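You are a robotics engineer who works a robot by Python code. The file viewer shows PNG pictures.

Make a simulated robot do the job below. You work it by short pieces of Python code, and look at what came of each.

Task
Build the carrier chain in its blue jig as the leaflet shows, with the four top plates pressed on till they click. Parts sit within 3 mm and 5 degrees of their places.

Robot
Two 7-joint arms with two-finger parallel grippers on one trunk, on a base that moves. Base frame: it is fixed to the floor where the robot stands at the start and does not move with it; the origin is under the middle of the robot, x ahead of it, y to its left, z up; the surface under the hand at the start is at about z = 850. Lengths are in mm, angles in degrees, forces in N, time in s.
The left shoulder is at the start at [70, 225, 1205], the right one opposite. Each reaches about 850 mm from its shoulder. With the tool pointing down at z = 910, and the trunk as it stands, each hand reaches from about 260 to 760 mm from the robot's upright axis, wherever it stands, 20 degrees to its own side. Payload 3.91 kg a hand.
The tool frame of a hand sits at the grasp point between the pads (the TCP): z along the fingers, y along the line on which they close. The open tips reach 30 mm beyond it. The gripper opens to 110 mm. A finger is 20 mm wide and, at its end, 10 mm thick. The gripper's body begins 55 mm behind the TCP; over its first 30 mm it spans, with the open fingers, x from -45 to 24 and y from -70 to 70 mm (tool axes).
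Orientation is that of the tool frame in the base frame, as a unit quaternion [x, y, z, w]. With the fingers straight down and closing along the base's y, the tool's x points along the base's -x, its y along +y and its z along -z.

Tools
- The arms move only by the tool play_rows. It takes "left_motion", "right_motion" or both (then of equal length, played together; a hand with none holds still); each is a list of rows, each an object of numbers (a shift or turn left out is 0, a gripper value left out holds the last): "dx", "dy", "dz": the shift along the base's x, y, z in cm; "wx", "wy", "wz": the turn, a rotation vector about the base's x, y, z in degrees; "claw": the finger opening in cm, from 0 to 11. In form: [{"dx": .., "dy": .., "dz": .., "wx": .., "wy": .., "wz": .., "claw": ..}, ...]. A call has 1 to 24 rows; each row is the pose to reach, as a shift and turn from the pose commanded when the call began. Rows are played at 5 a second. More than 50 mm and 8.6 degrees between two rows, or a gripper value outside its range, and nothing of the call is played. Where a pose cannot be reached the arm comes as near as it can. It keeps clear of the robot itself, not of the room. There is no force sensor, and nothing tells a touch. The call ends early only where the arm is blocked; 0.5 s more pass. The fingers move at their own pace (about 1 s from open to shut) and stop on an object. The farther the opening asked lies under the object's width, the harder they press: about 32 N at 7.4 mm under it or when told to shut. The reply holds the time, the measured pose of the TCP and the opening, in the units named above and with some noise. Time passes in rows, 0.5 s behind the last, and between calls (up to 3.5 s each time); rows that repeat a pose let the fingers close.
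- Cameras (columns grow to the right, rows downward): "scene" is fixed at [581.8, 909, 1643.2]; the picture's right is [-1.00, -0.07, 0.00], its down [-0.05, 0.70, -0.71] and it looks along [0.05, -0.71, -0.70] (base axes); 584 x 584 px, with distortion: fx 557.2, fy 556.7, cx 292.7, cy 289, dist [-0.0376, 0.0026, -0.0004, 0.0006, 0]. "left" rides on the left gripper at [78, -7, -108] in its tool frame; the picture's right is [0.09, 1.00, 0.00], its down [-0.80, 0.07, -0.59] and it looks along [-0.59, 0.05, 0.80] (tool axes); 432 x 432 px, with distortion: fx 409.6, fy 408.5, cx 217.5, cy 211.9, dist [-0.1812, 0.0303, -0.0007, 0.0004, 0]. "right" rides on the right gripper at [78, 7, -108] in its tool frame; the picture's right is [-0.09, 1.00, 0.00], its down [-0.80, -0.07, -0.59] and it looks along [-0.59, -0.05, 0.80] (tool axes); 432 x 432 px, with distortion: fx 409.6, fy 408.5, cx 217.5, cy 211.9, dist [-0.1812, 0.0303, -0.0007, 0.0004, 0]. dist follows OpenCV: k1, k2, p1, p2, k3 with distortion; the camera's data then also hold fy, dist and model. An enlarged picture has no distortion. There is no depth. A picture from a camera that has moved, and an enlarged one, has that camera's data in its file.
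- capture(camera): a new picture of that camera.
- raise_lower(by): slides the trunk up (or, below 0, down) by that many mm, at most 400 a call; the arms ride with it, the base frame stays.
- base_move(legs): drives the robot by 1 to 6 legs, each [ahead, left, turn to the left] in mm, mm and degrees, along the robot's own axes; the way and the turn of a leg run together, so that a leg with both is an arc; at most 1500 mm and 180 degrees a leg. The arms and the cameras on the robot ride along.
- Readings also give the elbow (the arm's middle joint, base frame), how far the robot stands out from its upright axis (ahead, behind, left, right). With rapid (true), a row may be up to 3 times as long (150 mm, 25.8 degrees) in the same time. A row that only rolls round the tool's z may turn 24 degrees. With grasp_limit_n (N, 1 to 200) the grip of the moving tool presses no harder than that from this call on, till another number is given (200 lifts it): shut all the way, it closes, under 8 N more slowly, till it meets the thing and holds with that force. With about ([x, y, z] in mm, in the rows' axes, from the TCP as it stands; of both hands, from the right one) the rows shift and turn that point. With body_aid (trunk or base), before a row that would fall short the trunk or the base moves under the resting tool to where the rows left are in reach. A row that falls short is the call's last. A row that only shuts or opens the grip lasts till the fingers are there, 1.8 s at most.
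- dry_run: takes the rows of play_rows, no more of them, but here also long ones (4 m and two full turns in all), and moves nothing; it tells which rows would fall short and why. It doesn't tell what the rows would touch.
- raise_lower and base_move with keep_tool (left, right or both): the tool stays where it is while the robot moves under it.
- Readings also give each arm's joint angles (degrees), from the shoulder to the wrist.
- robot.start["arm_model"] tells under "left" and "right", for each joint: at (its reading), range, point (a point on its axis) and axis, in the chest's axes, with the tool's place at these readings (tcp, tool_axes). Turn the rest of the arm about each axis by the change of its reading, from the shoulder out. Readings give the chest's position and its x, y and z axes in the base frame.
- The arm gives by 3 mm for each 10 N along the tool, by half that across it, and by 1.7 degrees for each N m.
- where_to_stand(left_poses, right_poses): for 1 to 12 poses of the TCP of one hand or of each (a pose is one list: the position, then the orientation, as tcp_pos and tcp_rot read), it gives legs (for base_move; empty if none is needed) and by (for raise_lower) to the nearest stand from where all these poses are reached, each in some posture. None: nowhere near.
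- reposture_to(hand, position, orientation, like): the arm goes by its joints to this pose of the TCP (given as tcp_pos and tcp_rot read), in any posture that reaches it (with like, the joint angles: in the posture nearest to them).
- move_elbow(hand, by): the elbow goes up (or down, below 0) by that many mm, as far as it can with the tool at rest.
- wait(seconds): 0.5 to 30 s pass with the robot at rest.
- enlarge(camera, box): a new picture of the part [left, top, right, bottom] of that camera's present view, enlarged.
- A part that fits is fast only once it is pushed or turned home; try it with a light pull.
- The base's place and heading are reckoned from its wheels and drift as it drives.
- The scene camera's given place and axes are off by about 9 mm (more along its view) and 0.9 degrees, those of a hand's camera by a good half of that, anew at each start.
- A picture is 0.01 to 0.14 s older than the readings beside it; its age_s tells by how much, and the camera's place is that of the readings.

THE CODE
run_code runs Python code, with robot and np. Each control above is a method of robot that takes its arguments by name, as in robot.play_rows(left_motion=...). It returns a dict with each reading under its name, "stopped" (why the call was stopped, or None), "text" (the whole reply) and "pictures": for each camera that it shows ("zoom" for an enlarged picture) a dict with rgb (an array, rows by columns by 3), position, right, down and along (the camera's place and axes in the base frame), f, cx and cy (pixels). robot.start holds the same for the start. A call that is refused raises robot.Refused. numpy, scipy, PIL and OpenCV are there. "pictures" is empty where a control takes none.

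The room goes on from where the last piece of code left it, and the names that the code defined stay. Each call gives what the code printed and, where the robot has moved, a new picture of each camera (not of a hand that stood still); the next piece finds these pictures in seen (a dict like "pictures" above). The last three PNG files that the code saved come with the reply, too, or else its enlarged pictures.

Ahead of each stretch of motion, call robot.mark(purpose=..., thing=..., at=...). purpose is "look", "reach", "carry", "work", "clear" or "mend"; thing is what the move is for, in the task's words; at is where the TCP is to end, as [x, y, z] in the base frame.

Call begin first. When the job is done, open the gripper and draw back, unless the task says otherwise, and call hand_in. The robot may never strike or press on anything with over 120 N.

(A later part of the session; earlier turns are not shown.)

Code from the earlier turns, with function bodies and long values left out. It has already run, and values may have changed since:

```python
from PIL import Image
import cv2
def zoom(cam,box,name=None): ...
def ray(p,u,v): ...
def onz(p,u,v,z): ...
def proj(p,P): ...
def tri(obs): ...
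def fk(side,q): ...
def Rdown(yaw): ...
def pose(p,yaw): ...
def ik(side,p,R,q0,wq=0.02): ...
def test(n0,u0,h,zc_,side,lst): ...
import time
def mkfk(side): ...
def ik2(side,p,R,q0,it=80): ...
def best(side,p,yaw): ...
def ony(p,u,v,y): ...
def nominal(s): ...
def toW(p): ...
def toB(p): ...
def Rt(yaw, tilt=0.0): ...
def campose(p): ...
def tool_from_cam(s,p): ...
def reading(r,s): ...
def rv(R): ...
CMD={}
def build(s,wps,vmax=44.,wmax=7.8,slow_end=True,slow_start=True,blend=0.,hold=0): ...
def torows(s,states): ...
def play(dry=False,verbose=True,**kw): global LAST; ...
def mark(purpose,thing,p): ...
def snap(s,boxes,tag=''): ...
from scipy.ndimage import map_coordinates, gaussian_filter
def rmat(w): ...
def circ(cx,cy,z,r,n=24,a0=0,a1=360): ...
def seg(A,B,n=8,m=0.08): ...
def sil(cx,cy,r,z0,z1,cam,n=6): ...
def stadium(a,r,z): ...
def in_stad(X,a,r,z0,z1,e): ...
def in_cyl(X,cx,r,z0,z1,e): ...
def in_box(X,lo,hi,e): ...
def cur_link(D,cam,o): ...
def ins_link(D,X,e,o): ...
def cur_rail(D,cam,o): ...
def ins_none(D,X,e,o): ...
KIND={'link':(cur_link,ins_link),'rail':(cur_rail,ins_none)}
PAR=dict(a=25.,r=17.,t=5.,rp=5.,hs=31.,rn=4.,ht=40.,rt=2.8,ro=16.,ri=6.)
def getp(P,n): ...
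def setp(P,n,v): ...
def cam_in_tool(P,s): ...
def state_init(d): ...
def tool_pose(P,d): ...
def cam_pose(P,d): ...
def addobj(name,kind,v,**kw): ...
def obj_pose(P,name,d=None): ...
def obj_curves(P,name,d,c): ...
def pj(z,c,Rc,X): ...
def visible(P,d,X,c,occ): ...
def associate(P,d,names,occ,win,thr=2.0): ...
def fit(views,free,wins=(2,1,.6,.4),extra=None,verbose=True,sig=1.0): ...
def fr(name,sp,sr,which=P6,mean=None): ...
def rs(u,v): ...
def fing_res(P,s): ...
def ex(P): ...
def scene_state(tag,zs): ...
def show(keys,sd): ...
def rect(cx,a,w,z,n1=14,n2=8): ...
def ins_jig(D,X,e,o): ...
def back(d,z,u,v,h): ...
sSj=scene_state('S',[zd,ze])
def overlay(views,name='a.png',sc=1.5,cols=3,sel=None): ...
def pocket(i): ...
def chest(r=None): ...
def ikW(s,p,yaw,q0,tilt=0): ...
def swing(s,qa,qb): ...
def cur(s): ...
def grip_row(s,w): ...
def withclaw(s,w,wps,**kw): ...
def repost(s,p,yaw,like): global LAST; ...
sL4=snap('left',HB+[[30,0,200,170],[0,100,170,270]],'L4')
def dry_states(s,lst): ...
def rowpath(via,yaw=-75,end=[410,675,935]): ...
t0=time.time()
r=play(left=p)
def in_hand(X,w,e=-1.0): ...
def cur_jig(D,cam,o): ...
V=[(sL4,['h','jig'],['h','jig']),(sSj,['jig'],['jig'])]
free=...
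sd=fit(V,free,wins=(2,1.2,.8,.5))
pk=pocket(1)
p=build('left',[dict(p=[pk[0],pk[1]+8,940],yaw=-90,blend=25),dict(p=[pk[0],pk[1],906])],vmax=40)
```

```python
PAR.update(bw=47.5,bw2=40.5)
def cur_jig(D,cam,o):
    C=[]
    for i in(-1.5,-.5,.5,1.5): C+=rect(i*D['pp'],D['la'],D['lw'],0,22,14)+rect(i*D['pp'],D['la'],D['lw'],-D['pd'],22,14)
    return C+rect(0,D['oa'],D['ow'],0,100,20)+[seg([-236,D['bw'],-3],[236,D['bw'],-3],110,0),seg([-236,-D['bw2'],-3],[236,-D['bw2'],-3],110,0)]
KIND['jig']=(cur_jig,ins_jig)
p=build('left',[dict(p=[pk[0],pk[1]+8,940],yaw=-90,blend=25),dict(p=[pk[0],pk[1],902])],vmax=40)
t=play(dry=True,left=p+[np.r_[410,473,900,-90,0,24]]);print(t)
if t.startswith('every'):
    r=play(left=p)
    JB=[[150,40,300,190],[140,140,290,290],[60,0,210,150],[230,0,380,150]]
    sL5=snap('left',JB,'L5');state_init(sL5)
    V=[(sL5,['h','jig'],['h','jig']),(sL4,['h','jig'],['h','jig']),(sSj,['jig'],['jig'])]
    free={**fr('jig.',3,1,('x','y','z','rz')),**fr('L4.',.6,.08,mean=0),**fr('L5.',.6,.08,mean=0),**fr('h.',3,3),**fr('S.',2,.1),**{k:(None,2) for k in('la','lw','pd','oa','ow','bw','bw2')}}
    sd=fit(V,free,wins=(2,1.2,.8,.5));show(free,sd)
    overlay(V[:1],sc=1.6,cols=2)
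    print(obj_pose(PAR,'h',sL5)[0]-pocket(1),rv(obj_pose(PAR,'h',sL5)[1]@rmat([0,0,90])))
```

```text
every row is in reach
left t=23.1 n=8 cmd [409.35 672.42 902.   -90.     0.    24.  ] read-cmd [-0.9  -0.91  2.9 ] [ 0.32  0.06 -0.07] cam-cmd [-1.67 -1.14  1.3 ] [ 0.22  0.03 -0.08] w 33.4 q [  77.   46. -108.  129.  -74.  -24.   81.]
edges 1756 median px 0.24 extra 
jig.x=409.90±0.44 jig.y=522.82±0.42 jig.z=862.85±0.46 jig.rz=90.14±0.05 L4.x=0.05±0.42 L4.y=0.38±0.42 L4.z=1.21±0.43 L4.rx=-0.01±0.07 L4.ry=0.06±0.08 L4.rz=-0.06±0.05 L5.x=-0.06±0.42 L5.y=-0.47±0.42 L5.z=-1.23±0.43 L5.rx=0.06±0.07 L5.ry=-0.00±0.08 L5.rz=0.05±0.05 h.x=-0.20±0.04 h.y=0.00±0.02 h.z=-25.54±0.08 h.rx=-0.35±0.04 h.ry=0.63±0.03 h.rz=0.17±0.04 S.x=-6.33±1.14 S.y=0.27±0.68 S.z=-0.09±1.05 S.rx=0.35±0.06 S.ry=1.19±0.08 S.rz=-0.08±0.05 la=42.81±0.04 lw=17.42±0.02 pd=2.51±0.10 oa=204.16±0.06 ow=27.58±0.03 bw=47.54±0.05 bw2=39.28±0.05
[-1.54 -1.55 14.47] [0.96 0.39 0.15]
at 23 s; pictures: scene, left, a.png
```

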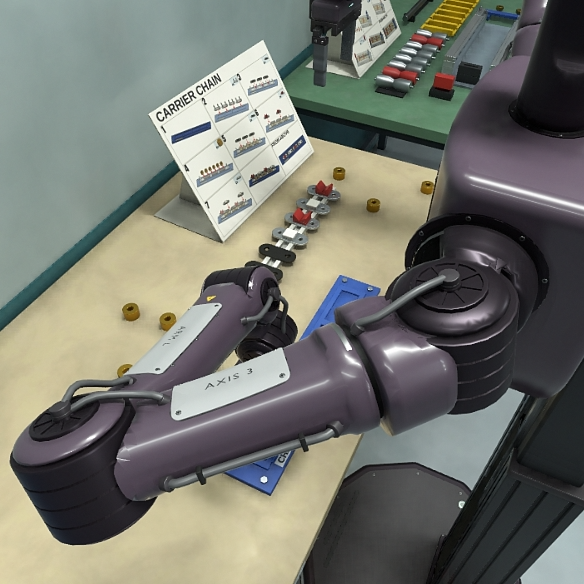

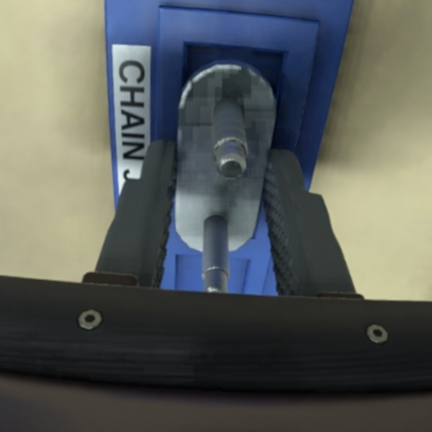

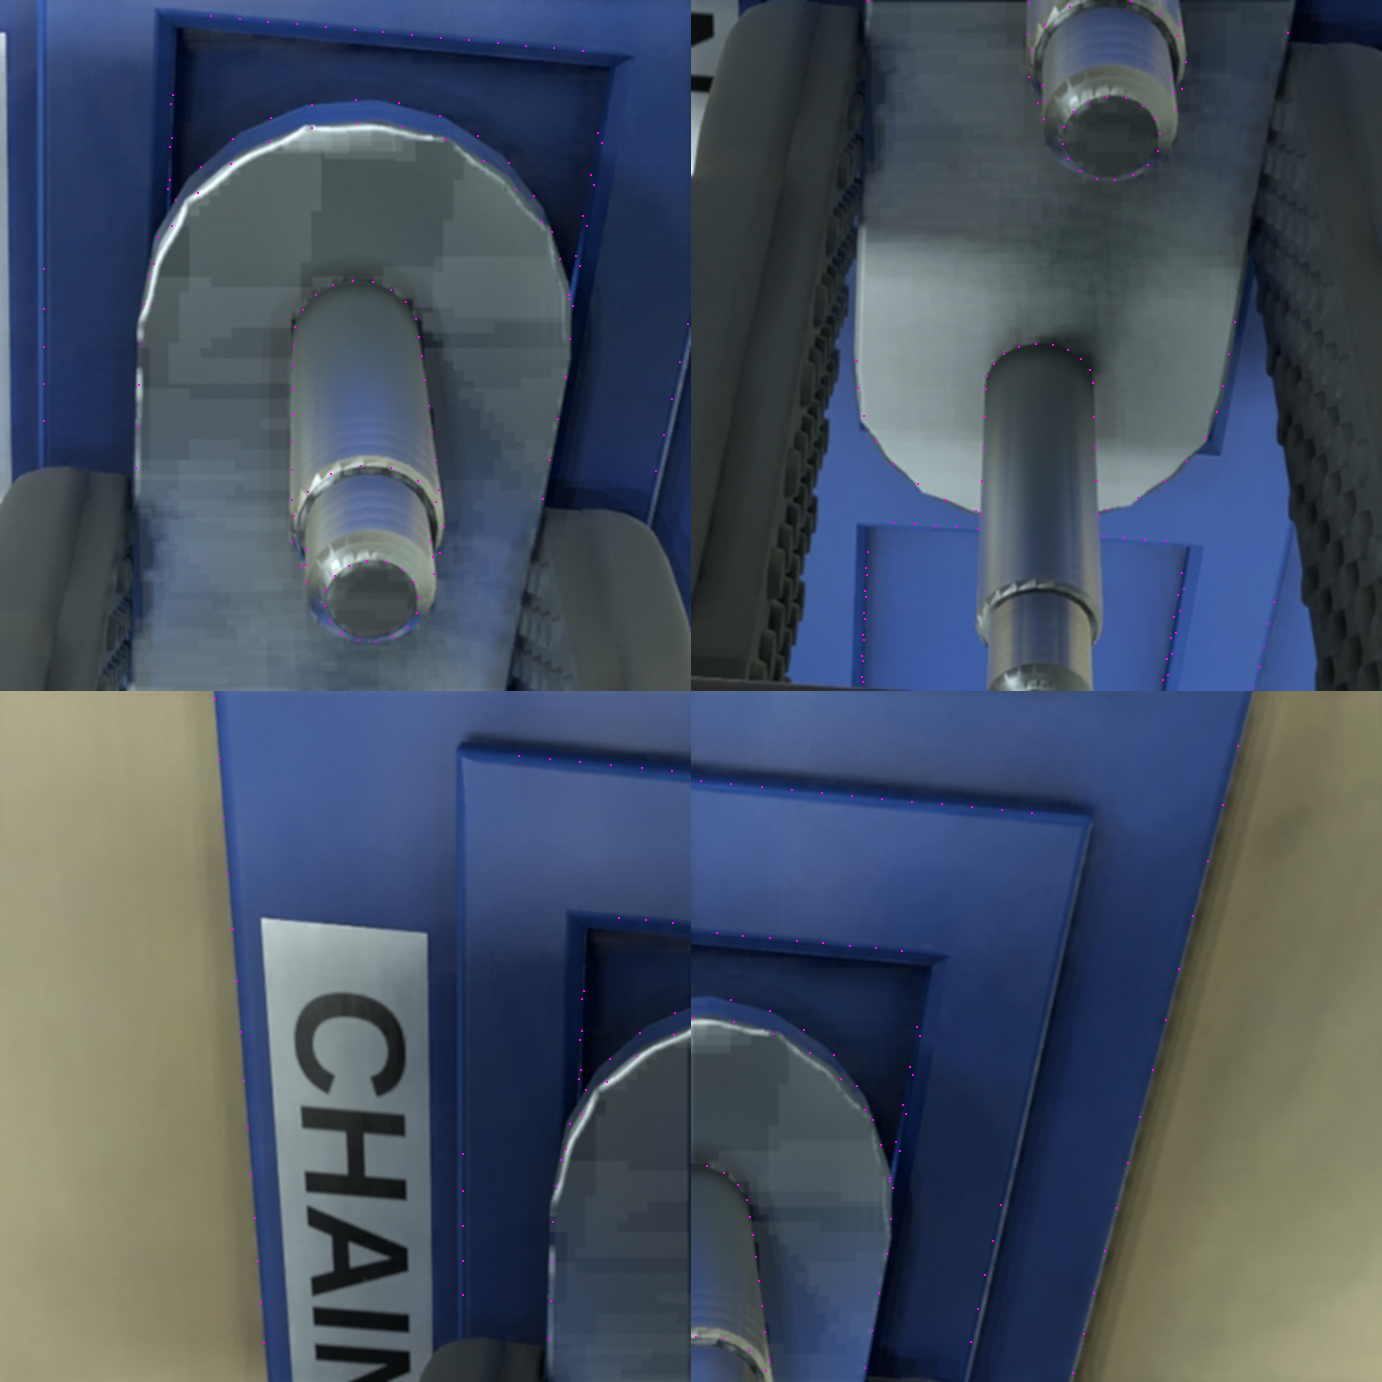

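```python
PAR.update(la=42.3,lw=17.3,ch=1.0,pd=3.,oa=204.3,ow=27.3)
def cur_jig(D,cam,o):
    C=[];c=D['ch']
    for i in(-1.5,-.5,.5,1.5): C+=rect(i*D['pp'],D['la']+c,D['lw']+c,0,22,14)+rect(i*D['pp'],D['la'],D['lw'],-c,22,14)
    return C+rect(0,D['oa'],D['ow'],0,100,20)+[seg([-236,D['bw'],-3.5],[236,D['bw'],-3.5],160,0),seg([-236,-D['bw2'],-3.5],[236,-D['bw2'],-3.5],160,0)]
def ins_jig(D,X,e,o):
    xx=np.abs(np.abs(np.abs(X[...,0])-D['pp'])-D['pp']/2);c=np.clip(X[...,2]+D['ch'],0,None)
    return in_box(X,[-D['oa'],-D['ow'],-20],[D['oa'],D['ow'],0],e)&~((xx<D['la']+c+e)&(np.abs(X[...,1])<D['lw']+c+e)&(X[...,2]>-D['pd']-e))
KIND['jig']=(cur_jig,ins_jig)
free={**fr('jig.',3,1,('x','y','z','rz')),**fr('L4.',.6,.08,mean=0),**fr('L5.',.6,.08,mean=0),**fr('h.',3,3),**fr('S.',2,.1),**{k:(None,.3) for k in('la','lw','ch','oa','ow','bw','bw2')}}
sd=fit(V,free,wins=(.7,.5,.4,.35));show(free,sd)
overlay(V[:1],sc=1.6,cols=2)
print(obj_pose(PAR,'h',sL5)[0]-pocket(1),rv(obj_pose(PAR,'h',sL5)[1]@rmat([0,0,90])))
```

```text
edges 2070 median px 0.21 extra 
jig.x=410.14±0.44 jig.y=523.57±0.42 jig.z=864.05±0.45 jig.rz=90.18±0.05 L4.x=-0.33±0.42 L4.y=0.23±0.42 L4.z=0.61±0.43 L4.rx=-0.01±0.07 L4.ry=-0.00±0.08 L4.rz=-0.02±0.05 L5.x=0.20±0.42 L5.y=-0.35±0.42 L5.z=-0.55±0.43 L5.rx=0.13±0.06 L5.ry=0.01±0.07 L5.rz=0.03±0.05 h.x=-0.25±0.04 h.y=-0.01±0.02 h.z=-25.45±0.08 h.rx=-0.36±0.04 h.ry=0.66±0.03 h.rz=0.19±0.04 S.x=-5.04±1.12 S.y=1.32±0.68 S.z=-1.36±1.02 S.rx=0.23±0.05 S.ry=1.23±0.08 S.rz=-0.08±0.05 la=42.15±0.04 lw=16.99±0.02 ch=0.63±0.03 oa=203.66±0.05 ow=27.46±0.03 bw=47.39±0.04 bw2=39.49±0.04
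[-1.41 -2.1  14.06] [1.06 0.41 0.14]
at 23 s; pictures: a.png
```

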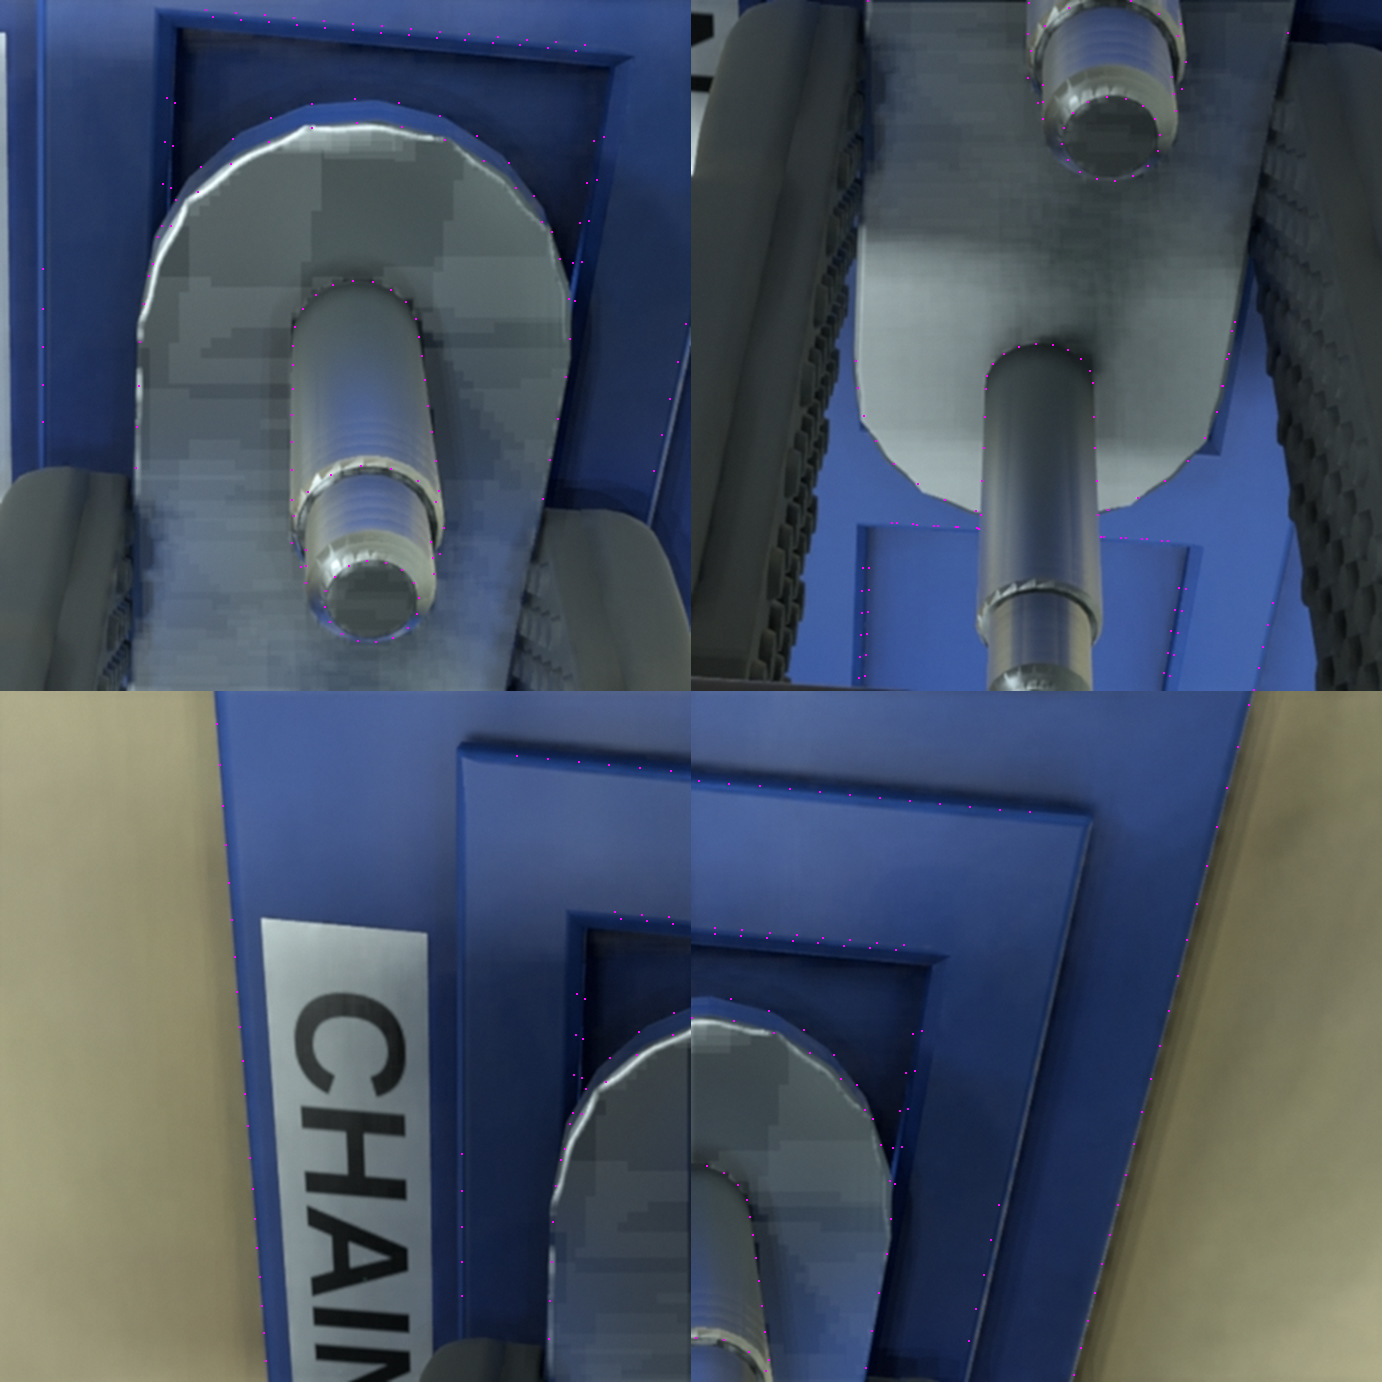

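```python
def r16(u,v,k=1.6): return (u+.5)/k-.5,(v+.5)/k-.5
Z=sL5['z']
pts={'top1L':(Z[0],157,9),'top1R':(Z[0],634,57),'in1L':(Z[0],178,28),'in1R':(Z[0],612,68),'far1L':(Z[1],170,430),'far1R':(Z[1],530,455),'top2L':(Z[1],166,523),'top2R':(Z[1],511,546),'in2L':(Z[1],179,527),'in2R':(Z[1],498,548),'rimL':(Z[2],464,66),'rimR':(Z[3],394,127)}
for h in(863,860):
    print(h,{k:np.round(back(sL5,z,*r16(u,v),h)[:2],1).tolist() for k,(z,u,v) in pts.items()})
print(obj_pose(PAR,'h',sL5)[0],cam_pose(PAR,sL5)[0])
za_=zoom('left',[170,25,242,97]);zb_=zoom('left',[155,220,227,292]);zc_=zoom('left',[220,215,292,287])
Image.fromarray(np.clip(np.hstack([za_['rgb']*2.,zb_['rgb']*1.3,zc_['rgb']*1.3]),0,255).astype('uint8')).save('a.png')
```

```text
863 {'top1L': [390.9, 715.7], 'top1R': [428.6, 715.6], 'in1L': [392.6, 714.5], 'in1R': [427.0, 714.6], 'far1L': [391.4, 627.8], 'far1R': [428.8, 627.8], 'top2L': [391.4, 614.9], 'top2R': [428.6, 615.0], 'in2L': [392.8, 614.5], 'in2R': [427.3, 614.6], 'rimL': [382.1, 726.5], 'rimR': [437.4, 727.1]}
860 {'top1L': [390.7, 715.1], 'top1R': [429.1, 714.9], 'in1L': [392.4, 713.8], 'in1R': [427.5, 713.9], 'far1L': [391.2, 625.3], 'far1R': [429.4, 625.4], 'top2L': [391.2, 612.2], 'top2R': [429.2, 612.2], 'in2L': [392.6, 611.7], 'in2R': [427.8, 611.8], 'rimL': [381.8, 726.1], 'rimR': [438.1, 726.6]}
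[408.24 671.46 878.11] [ 400.1   750.06 1011.88]
at 23 s; pictures: a.png
```

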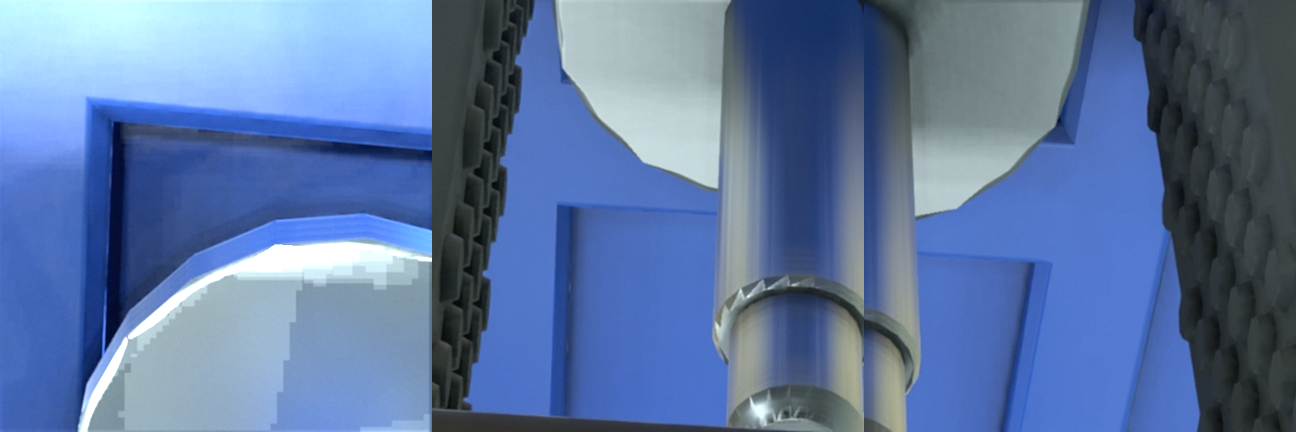

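```python
PAR.update(la=42.27,lw=17.27,ch=1.4,oa=204.6,ow=27.5,bw=47.5,bw2=39.5);setp(PAR,'jig.',[410.1,522.4,864,0,0,90.1])
sL5['z']+=[za_,zb_,zc_];state_init(sL5)
V=[(sL5,['h','jig'],['h','jig']),(sL4,['h','jig'],['h','jig'])]
free={**fr('jig.',3,1,('x','y','z','rz')),**fr('L4.',.6,.08,mean=0),**fr('L5.',.6,.08,mean=0),**fr('h.',3,3),**{k:(None,.05) for k in('la','lw','ch')},**{k:(None,.3) for k in('oa','ow','bw','bw2')}}
sd=fit(V,free,wins=(.5,.4,.35,.35));show(free,sd)
overlay(V[:1],sc=1.3,cols=3,sel=[0,1,3,4,5,6])
print(obj_pose(PAR,'h',sL5)[0]-pocket(1),rv(obj_pose(PAR,'h',sL5)[1]@rmat([0,0,90])))
```

```text
edges 955 median px 0.37 extra 
jig.x=410.10±0.45 jig.y=522.13±0.43 jig.z=863.57±0.46 jig.rz=90.15±0.06 L4.x=-0.05±0.43 L4.y=0.41±0.42 L4.z=1.04±0.44 L4.rx=-0.06±0.07 L4.ry=0.03±0.08 L4.rz=-0.01±0.06 L5.x=0.05±0.43 L5.y=-0.40±0.42 L5.z=-1.03±0.44 L5.rx=-0.04±0.06 L5.ry=0.00±0.07 L5.rz=0.00±0.06 h.x=-0.26±0.03 h.y=-0.01±0.01 h.z=-25.42±0.06 h.rx=-0.36±0.04 h.ry=0.67±0.03 h.rz=0.19±0.03 la=42.27±0.04 lw=17.28±0.02 ch=1.39±0.02 oa=204.95±0.05 ow=27.61±0.04 bw=47.55±0.05 bw2=39.45±0.06
[-1.63 -0.78 14.08] [0.9  0.41 0.11]
at 23 s; pictures: a.png
```

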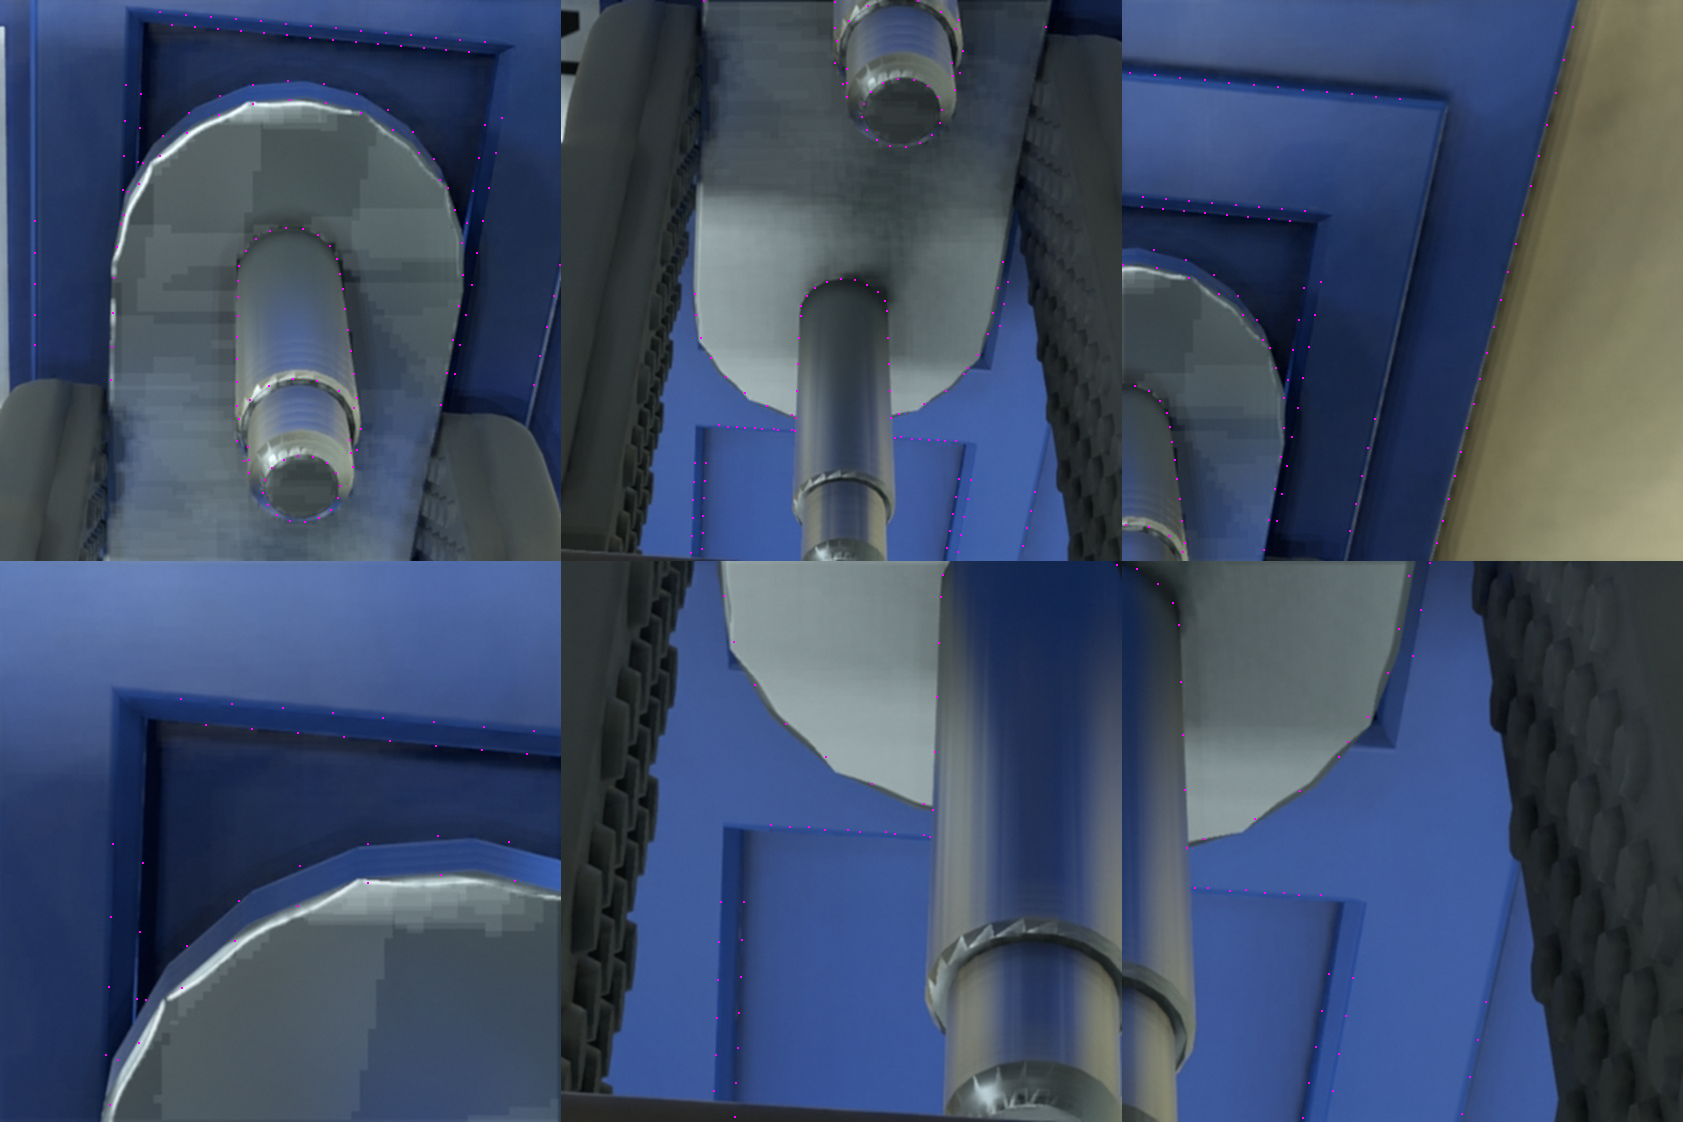

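```python
def mv(s,d,**kw):
    k=cur(s);k[:3]+=d
    for i,nm in((3,'yaw'),(4,'tilt')):k[i]+=kw.get(nm,0)
    if 'claw' in kw:k[5]=kw['claw']
    return k
r=play(left=[mv('left',[1.63,.78,-5],yaw=-.1),mv('left',[1.63,.78,-9.7],yaw=-.1)])
JB=[[150,40,300,190],[140,140,290,290],[70,0,220,150],[230,0,380,150],[150,210,230,290],[215,210,295,290]]
sL6=snap('left',JB,'L6');state_init(sL6)
def guess(d,prev):  # start from the previous view's pose plus the commanded step
    p,R=tool_pose(PAR,prev);c0,c1=prev['cmd'],d['cmd']
    setp(PAR,d['tag']+'.',np.r_[p+c1['p']-c0['p']-d['p0'],rv(Rt(c1['yaw'],c1['tilt'])@Rt(c0['yaw'],c0['tilt']).T@R@d['R0'].T)])
guess(sL6,sL5)
V=[(sL6,['h','jig'],['h','jig'])]
free={**fr('L6.',1,.1,mean=0),**fr('h.',1,1)}
sd=fit(V,free,wins=(1,.7,.5,.35));show(free,sd)
overlay(V[:1],sc=1.3,cols=3)
print(obj_pose(PAR,'h',sL6)[0]-pocket(1),rv(obj_pose(PAR,'h',sL6)[1]@rmat([0,0,90])),tool_pose(PAR,sL6)[0]-CMD['left']['p'])
```

```text
left t=24.1 n=2 cmd [410.98 673.2  892.3  -90.1    0.    24.  ] read-cmd [-0.55  0.09  2.5 ] [ 0.25 -0.03  0.03] cam-cmd [-1.39 -0.86  2.8 ] [ 0.15 -0.11  0.07] w 33.4 q [  76.   46. -109.  128.  -72.  -25.   79.]
edges 474 median px 0.58 extra 
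L6.x=-0.08±0.05 L6.y=-1.37±0.03 L6.z=-1.81±0.06 L6.rx=0.15±0.04 L6.ry=0.13±0.08 L6.rz=0.06±0.02 h.x=-0.43±0.04 h.y=-0.06±0.01 h.z=-24.84±0.07 h.rx=-0.29±0.04 h.ry=0.41±0.04 h.rz=0.22±0.03
[ 0.14 -0.11  4.74] [0.76 0.35 0.23] [-1.05 -1.76  0.84]
at 24 s; pictures: scene, left, a.png
```

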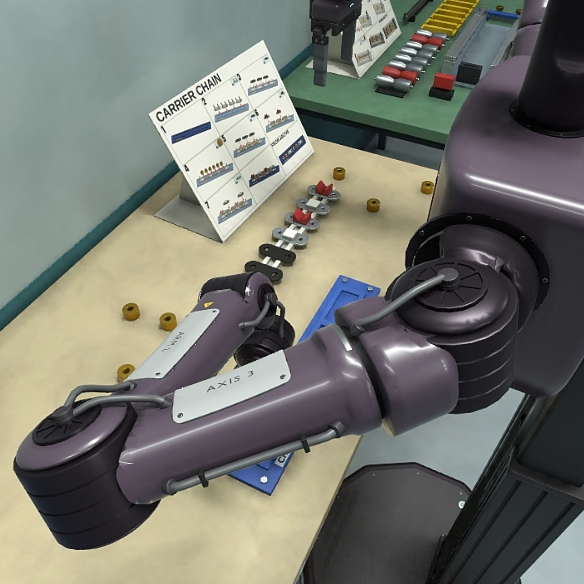

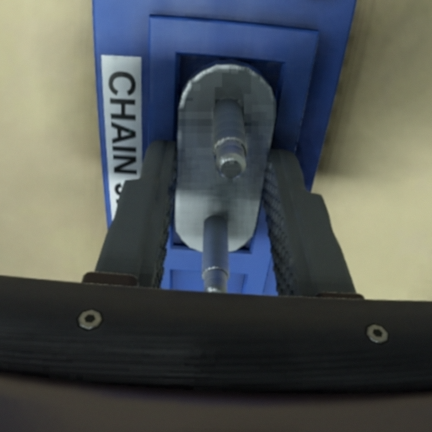

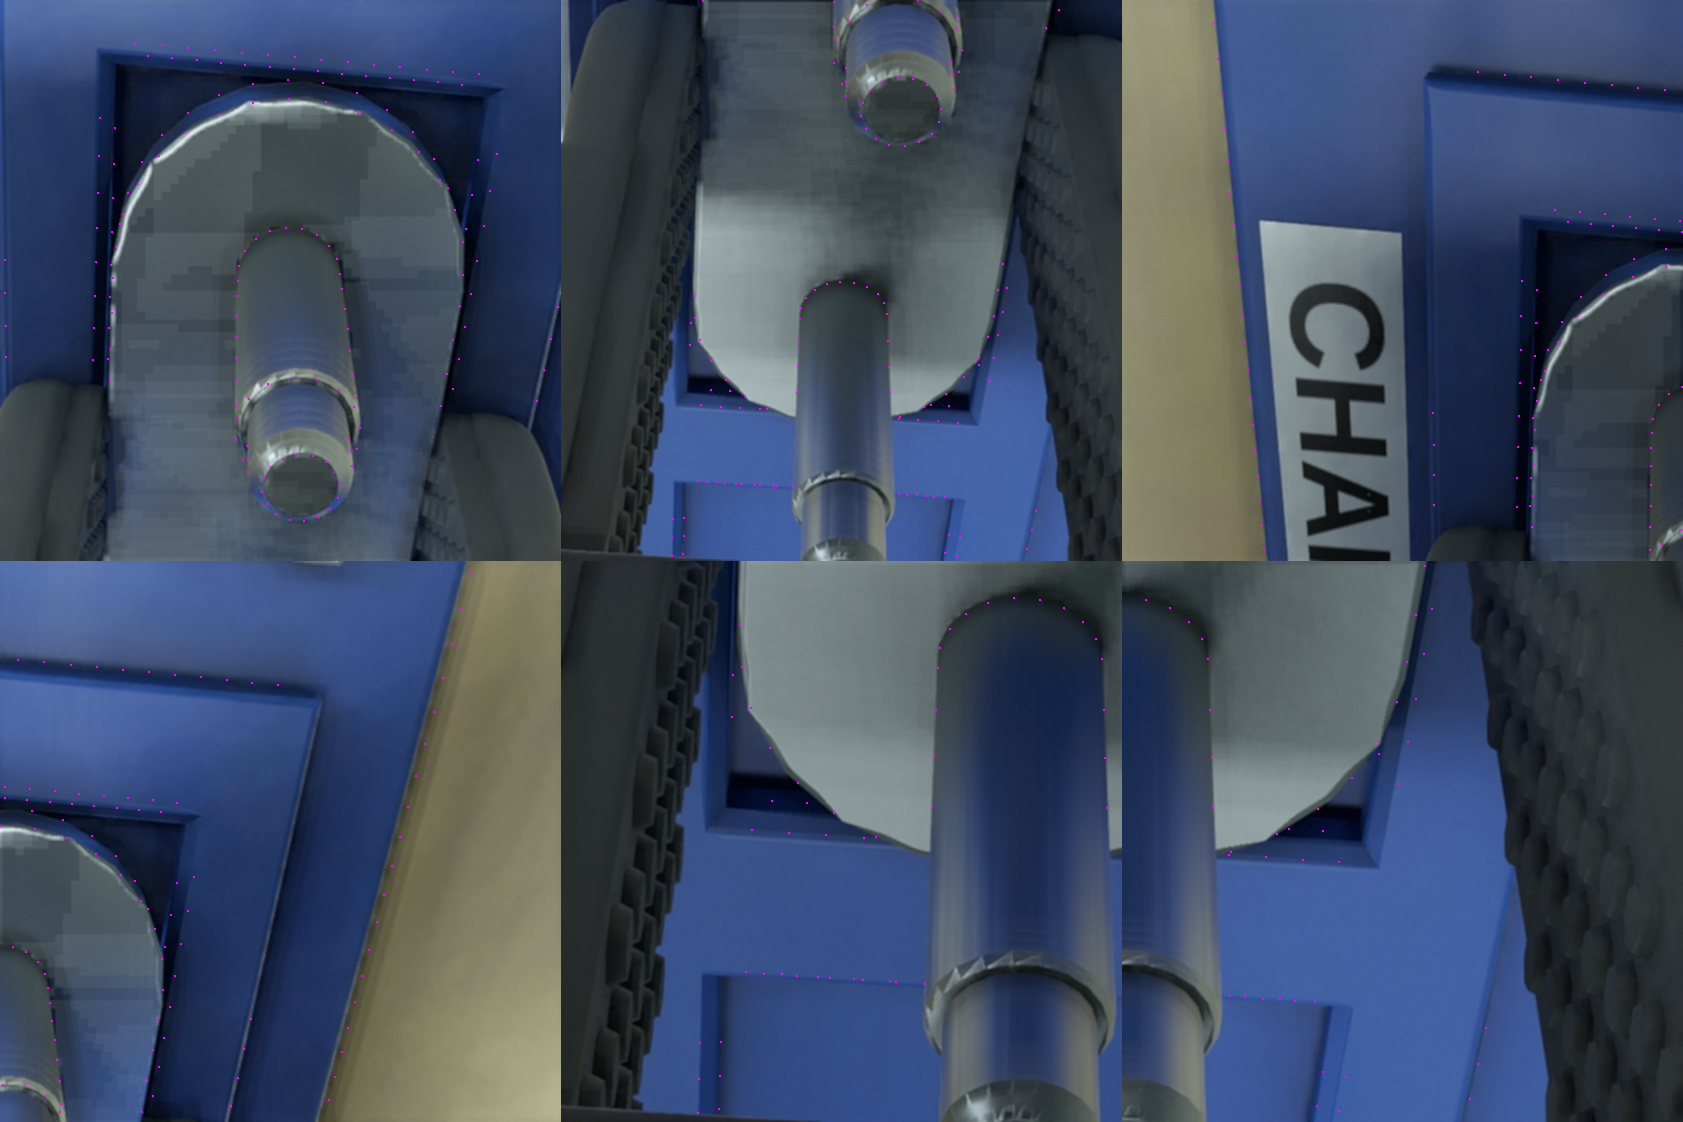

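```python
def coarse(d,names,occ,keys,rng=2.5,step=.2,verbose=True,prior=0.0):
    c,Rc=cam_pose(PAR,d);rng=np.broadcast_to(rng,len(keys));Gs=[];Js=[];ss=np.arange(-90,90.1,.5)
    alt=[]
    for k in keys:
        P=dict(PAR);P[k]+=.1;alt.append((P,)+cam_pose(P,d))
    for n in names:
        X,T=obj_curves(PAR,n,d,c);vis=visible(PAR,d,X,c,occ);XA=[obj_curves(P,n,d,c2)[0] for P,c2,R2 in alt]
        for z in d['z']:
            U=pj(z,c,Rc,X);Tn=pj(z,c,Rc,X+T*.1)-U;Tn/=np.linalg.norm(Tn,axis=1)[:,None]+1e-9;N=np.stack([-Tn[:,1],Tn[:,0]],1);H=z['im'].shape[0]
            I=np.where(vis&np.all((U>8)&(U<H-8),1))[0]
            if len(I)==0:continue
            G=U[I,None,None]+N[I,None,None]*ss[None,:,None,None]+Tn[I,None,None]*np.array([-2,0,2])[None,None,:,None]
            pr=np.stack([map_coordinates(z['im'][...,k],[G[...,1],G[...,0]],order=1,mode='nearest').mean(2) for k in range(3)],-1)
            g=np.linalg.norm(np.gradient(pr,axis=1),axis=-1)*2;g=g/(g+4)
            Gs.append(gaussian_filter(g,(0,2.)));Js.append(np.stack([((pj(z,c2,R2,xa[I])-U[I])*N[I]).sum(1)/.1 for (P,c2,R2),xa in zip(alt,XA)],1))
    G=np.vstack(Gs).astype(np.float32);J=np.vstack(Js).astype(np.float32)
    grid=np.stack(np.meshgrid(*[np.arange(-r_,r_+1e-6,step) for r_ in rng],indexing='ij'),-1).reshape(-1,len(keys)).astype(np.float32);sc=[]
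    ar=np.arange(len(G))[None]
    for i in range(0,len(grid),4000):
        idx=np.clip(np.rint((grid[i:i+4000]@J.T+90)*2).astype(int),0,len(ss)-1);sc.append(G[ar,idx].mean(1))
    sc=np.concatenate(sc)-prior*(grid**2).sum(1);b=sc.argmax();far=np.linalg.norm(grid-grid[b],axis=1)>1.0
    b2=np.where(far,sc,-9).argmax()
    if verbose:print('coarse',names,grid[b],round(float(sc[b]),3),'next',grid[b2],round(float(sc[b2]),3))
    for k,x in zip(keys,grid[b]):PAR[k]+=float(x)
def xyz(n): return [n+'.x',n+'.y',n+'.z']
setp(PAR,'L6.',np.zeros(6))
coarse(sL6,['jig'],['h','jig'],xyz('L6'),3)
free={**fr('L6.',1,.1,mean=0),**fr('h.',1,1)}
sd=fit(V,free,wins=(.45,.35,.3));show(free,sd)
overlay(V[:1],sc=1.3,cols=3)
print(obj_pose(PAR,'h',sL6)[0]-pocket(1),rv(obj_pose(PAR,'h',sL6)[1]@rmat([0,0,90])),tool_pose(PAR,sL6)[0]-CMD['left']['p'])
```

```text
coarse ['jig'] [ 0.   0.  -0.6] 0.676 next [ 0.  -0.4 -1.6] 0.613
edges 517 median px 0.4 extra 
L6.x=-0.03±0.05 L6.y=-0.03±0.02 L6.z=-0.68±0.05 L6.rx=0.02±0.04 L6.ry=0.02±0.07 L6.rz=0.00±0.02 h.x=-0.46±0.05 h.y=-0.06±0.02 h.z=-24.75±0.08 h.rx=-0.27±0.05 h.ry=0.42±0.04 h.rz=0.23±0.03
[0.24 1.21 5.96] [0.64 0.22 0.18] [-1.   -0.42  1.98]
at 24 s; pictures: a.png
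```

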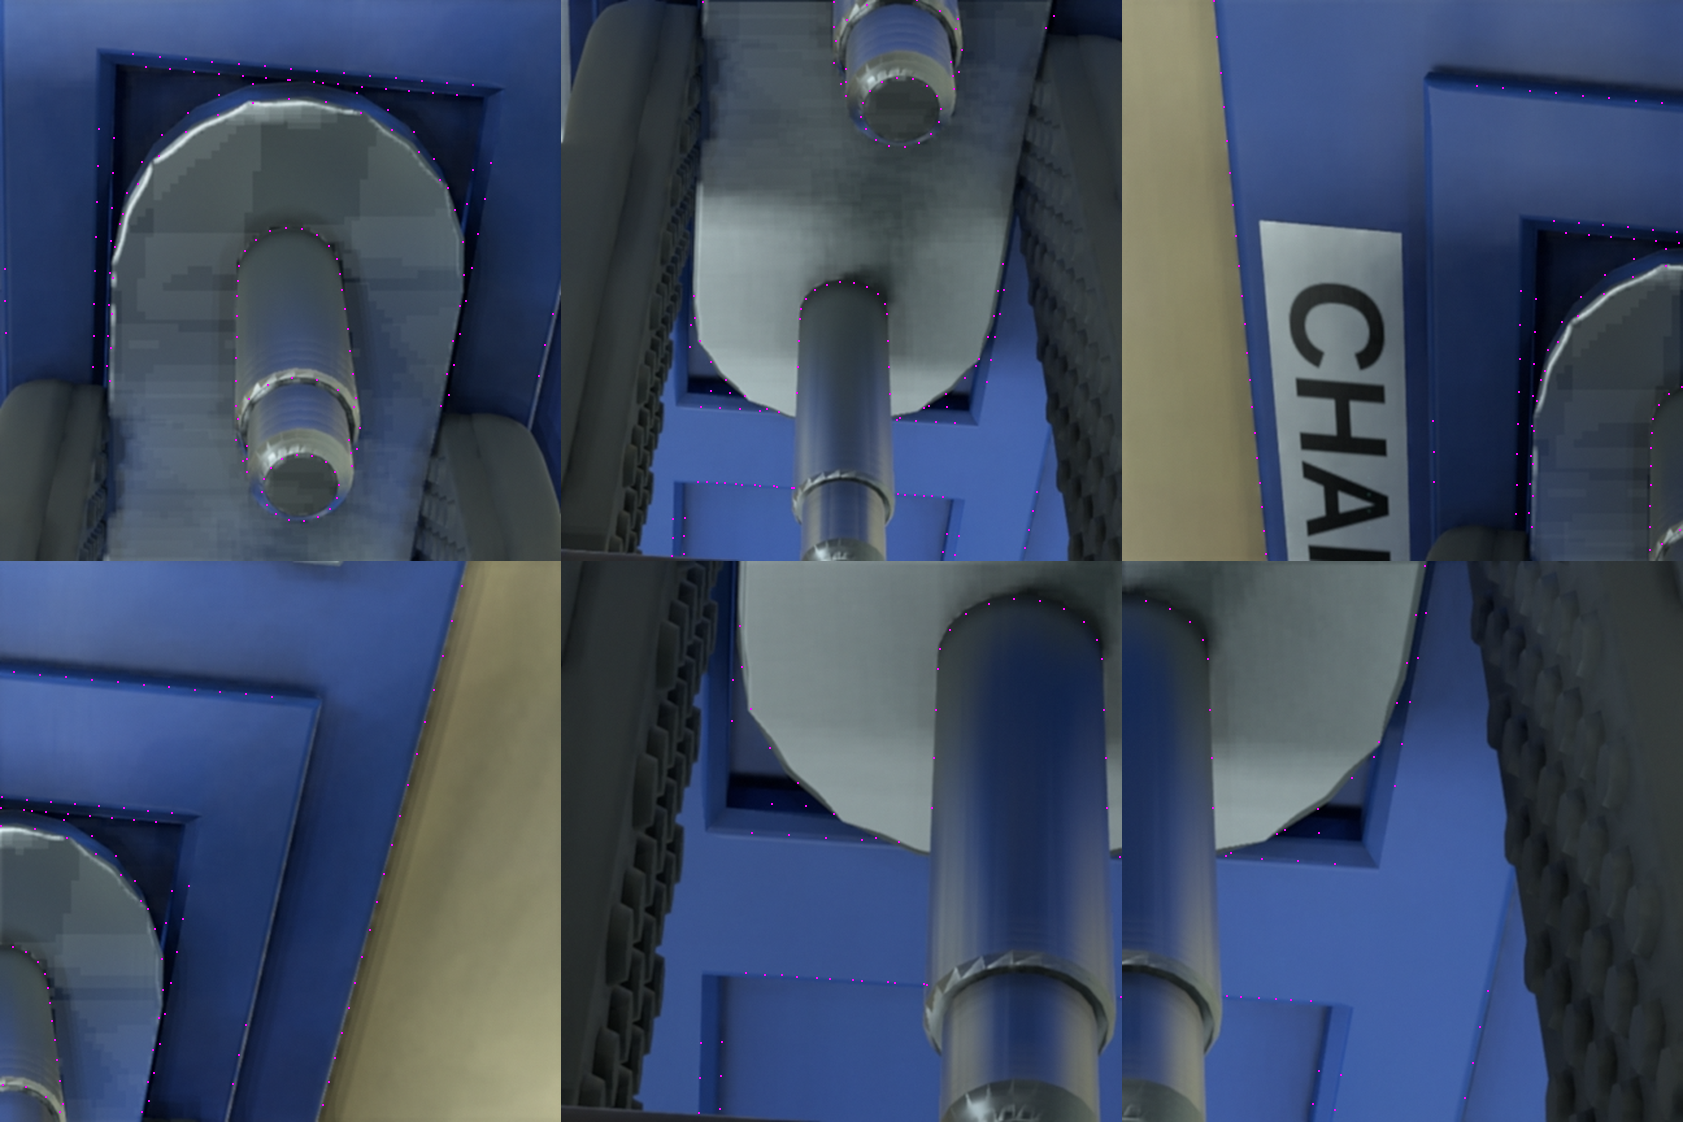

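```python
def shift(a,b,box):
    l,t,r_,bt=box
    def G(x):
        g=gaussian_filter(np.log(x['rgb'].astype(np.float32).mean(2)+10),1);return np.hypot(*np.gradient(g)).astype(np.float32)
    A,B=G(a),G(b);m=cv2.matchTemplate(B[t-8:bt+8,l-8:r_+8],A[t:bt,l:r_],cv2.TM_CCOEFF_NORMED);j,i=np.unravel_index(m.argmax(),m.shape)
    f=lambda p,q,r:.5*(p-r)/(p-2*q+r)
    return np.round([i-8+f(*m[j,i-1:i+2]),j-8+f(*m[j-1:j+2,i]),m.max()],2)
print(sL5['z'][0]['cx'],sL6['z'][0]['cx'],sL5['z'][0]['cy'],sL6['z'][0]['cy'])
for nm,k,b in[('near pin tip',0,(185,330,280,410)),('near end',0,(120,72,330,130)),('lfinger',0,(10,285,84,340)),('rfinger',0,(338,310,420,370)),('far pin shoulder',1,(175,360,260,420)),('far pin base',1,(180,205,255,245))]:
    print(nm,shift(sL5['z'][k],sL6['z'][k],b))
zz=[zoom('left',b) for b in([190,35,262,107],[165,40,237,112],[225,45,297,117])]
Image.fromarray(np.clip(np.hstack([z['rgb'] for z in zz])*2.,0,255).astype('uint8')).resize((1728,576),Image.LANCZOS).save('a.png')
```

```text
194.2 194.2 492.2 492.2
near pin tip [-0.35 -1.2   0.9 ]
near end [-0.05 -0.26  0.92]
lfinger [0.34 1.07 0.76]
rfinger [0.79 1.25 0.8 ]
far pin shoulder [-0.53 -0.07  0.95]
far pin base [0.05 0.16 0.98]
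at 24 s; pictures: a.png
```

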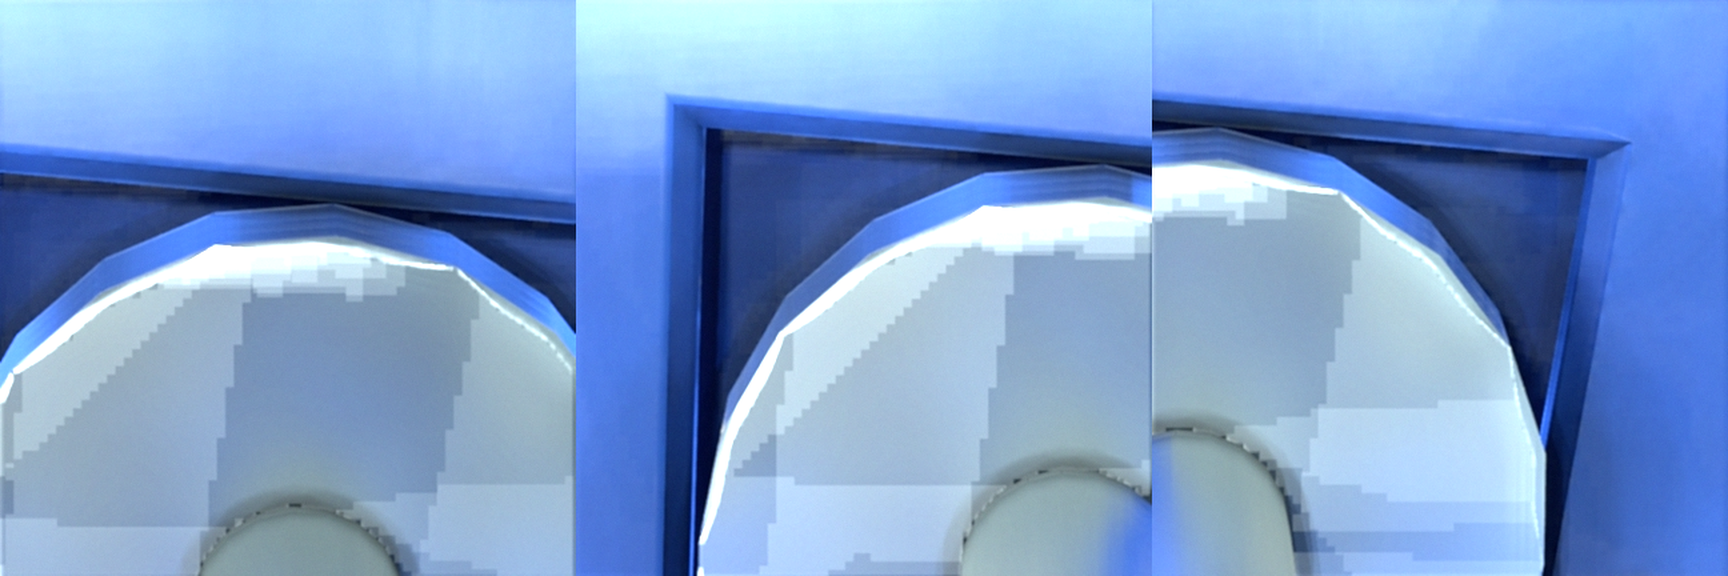

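```python
mark('clear','pin link',CMD['left']['p']+[0,0,60])
r=play(left=[grip_row('left',44)])
sL7=snap('left',JB,'L7');state_init(sL7)
pk=pocket(1);addobj('j1','link',[pk[0],pk[1],pk[2]+2.5,0,0,90.15])
coarse(sL7,['jig'],['j1','jig'],xyz('L7'),3)
coarse(sL7,['j1'],['j1','jig'],xyz('j1'),3)
V=[(sL7,['j1','jig'],['j1','jig'])]
free={**fr('L7.',1,.1,mean=0),**fr('j1.',1,.3)}
sd=fit(V,free,wins=(.45,.35,.3));show(free,sd)
overlay(V[:1],sc=1.3,cols=3)
print(obj_pose(PAR,'j1')[0]-pocket(1),tool_pose(PAR,sL7)[0]-CMD['left']['p'])
```

```text
left t=24.9 n=1 cmd [410.98 673.2  892.3  -90.1    0.    44.  ] read-cmd [-1.46 -0.61  1.9 ] [0.22 0.13 0.03] cam-cmd [-1.94 -0.82  2.79] [ 0.16 -0.06  0.06] w 43.9 q [  76.   46. -109.  128.  -72.  -25.   79.]
coarse ['jig'] [ 0.2  0.2 -0.6] 0.652 next [0.  1.2 0.2] 0.615
coarse ['j1'] [ 0.4  0.6 -1.2] 0.67 next [ 0.4  0.8 -0.2] 0.648
edges 611 median px 0.46 extra 
L7.x=0.22±0.05 L7.y=0.26±0.03 L7.z=-0.40±0.05 L7.rx=0.06±0.04 L7.ry=0.07±0.07 L7.rz=-0.01±0.02 j1.x=409.98±0.02 j1.y=673.34±0.06 j1.z=865.97±0.10 j1.rx=0.41±0.06 j1.ry=0.14±0.08 j1.rz=90.11±0.04
[0.27 1.21 2.39] [-1.48 -0.45  1.95]
at 25 s; pictures: scene, left, a.png
```

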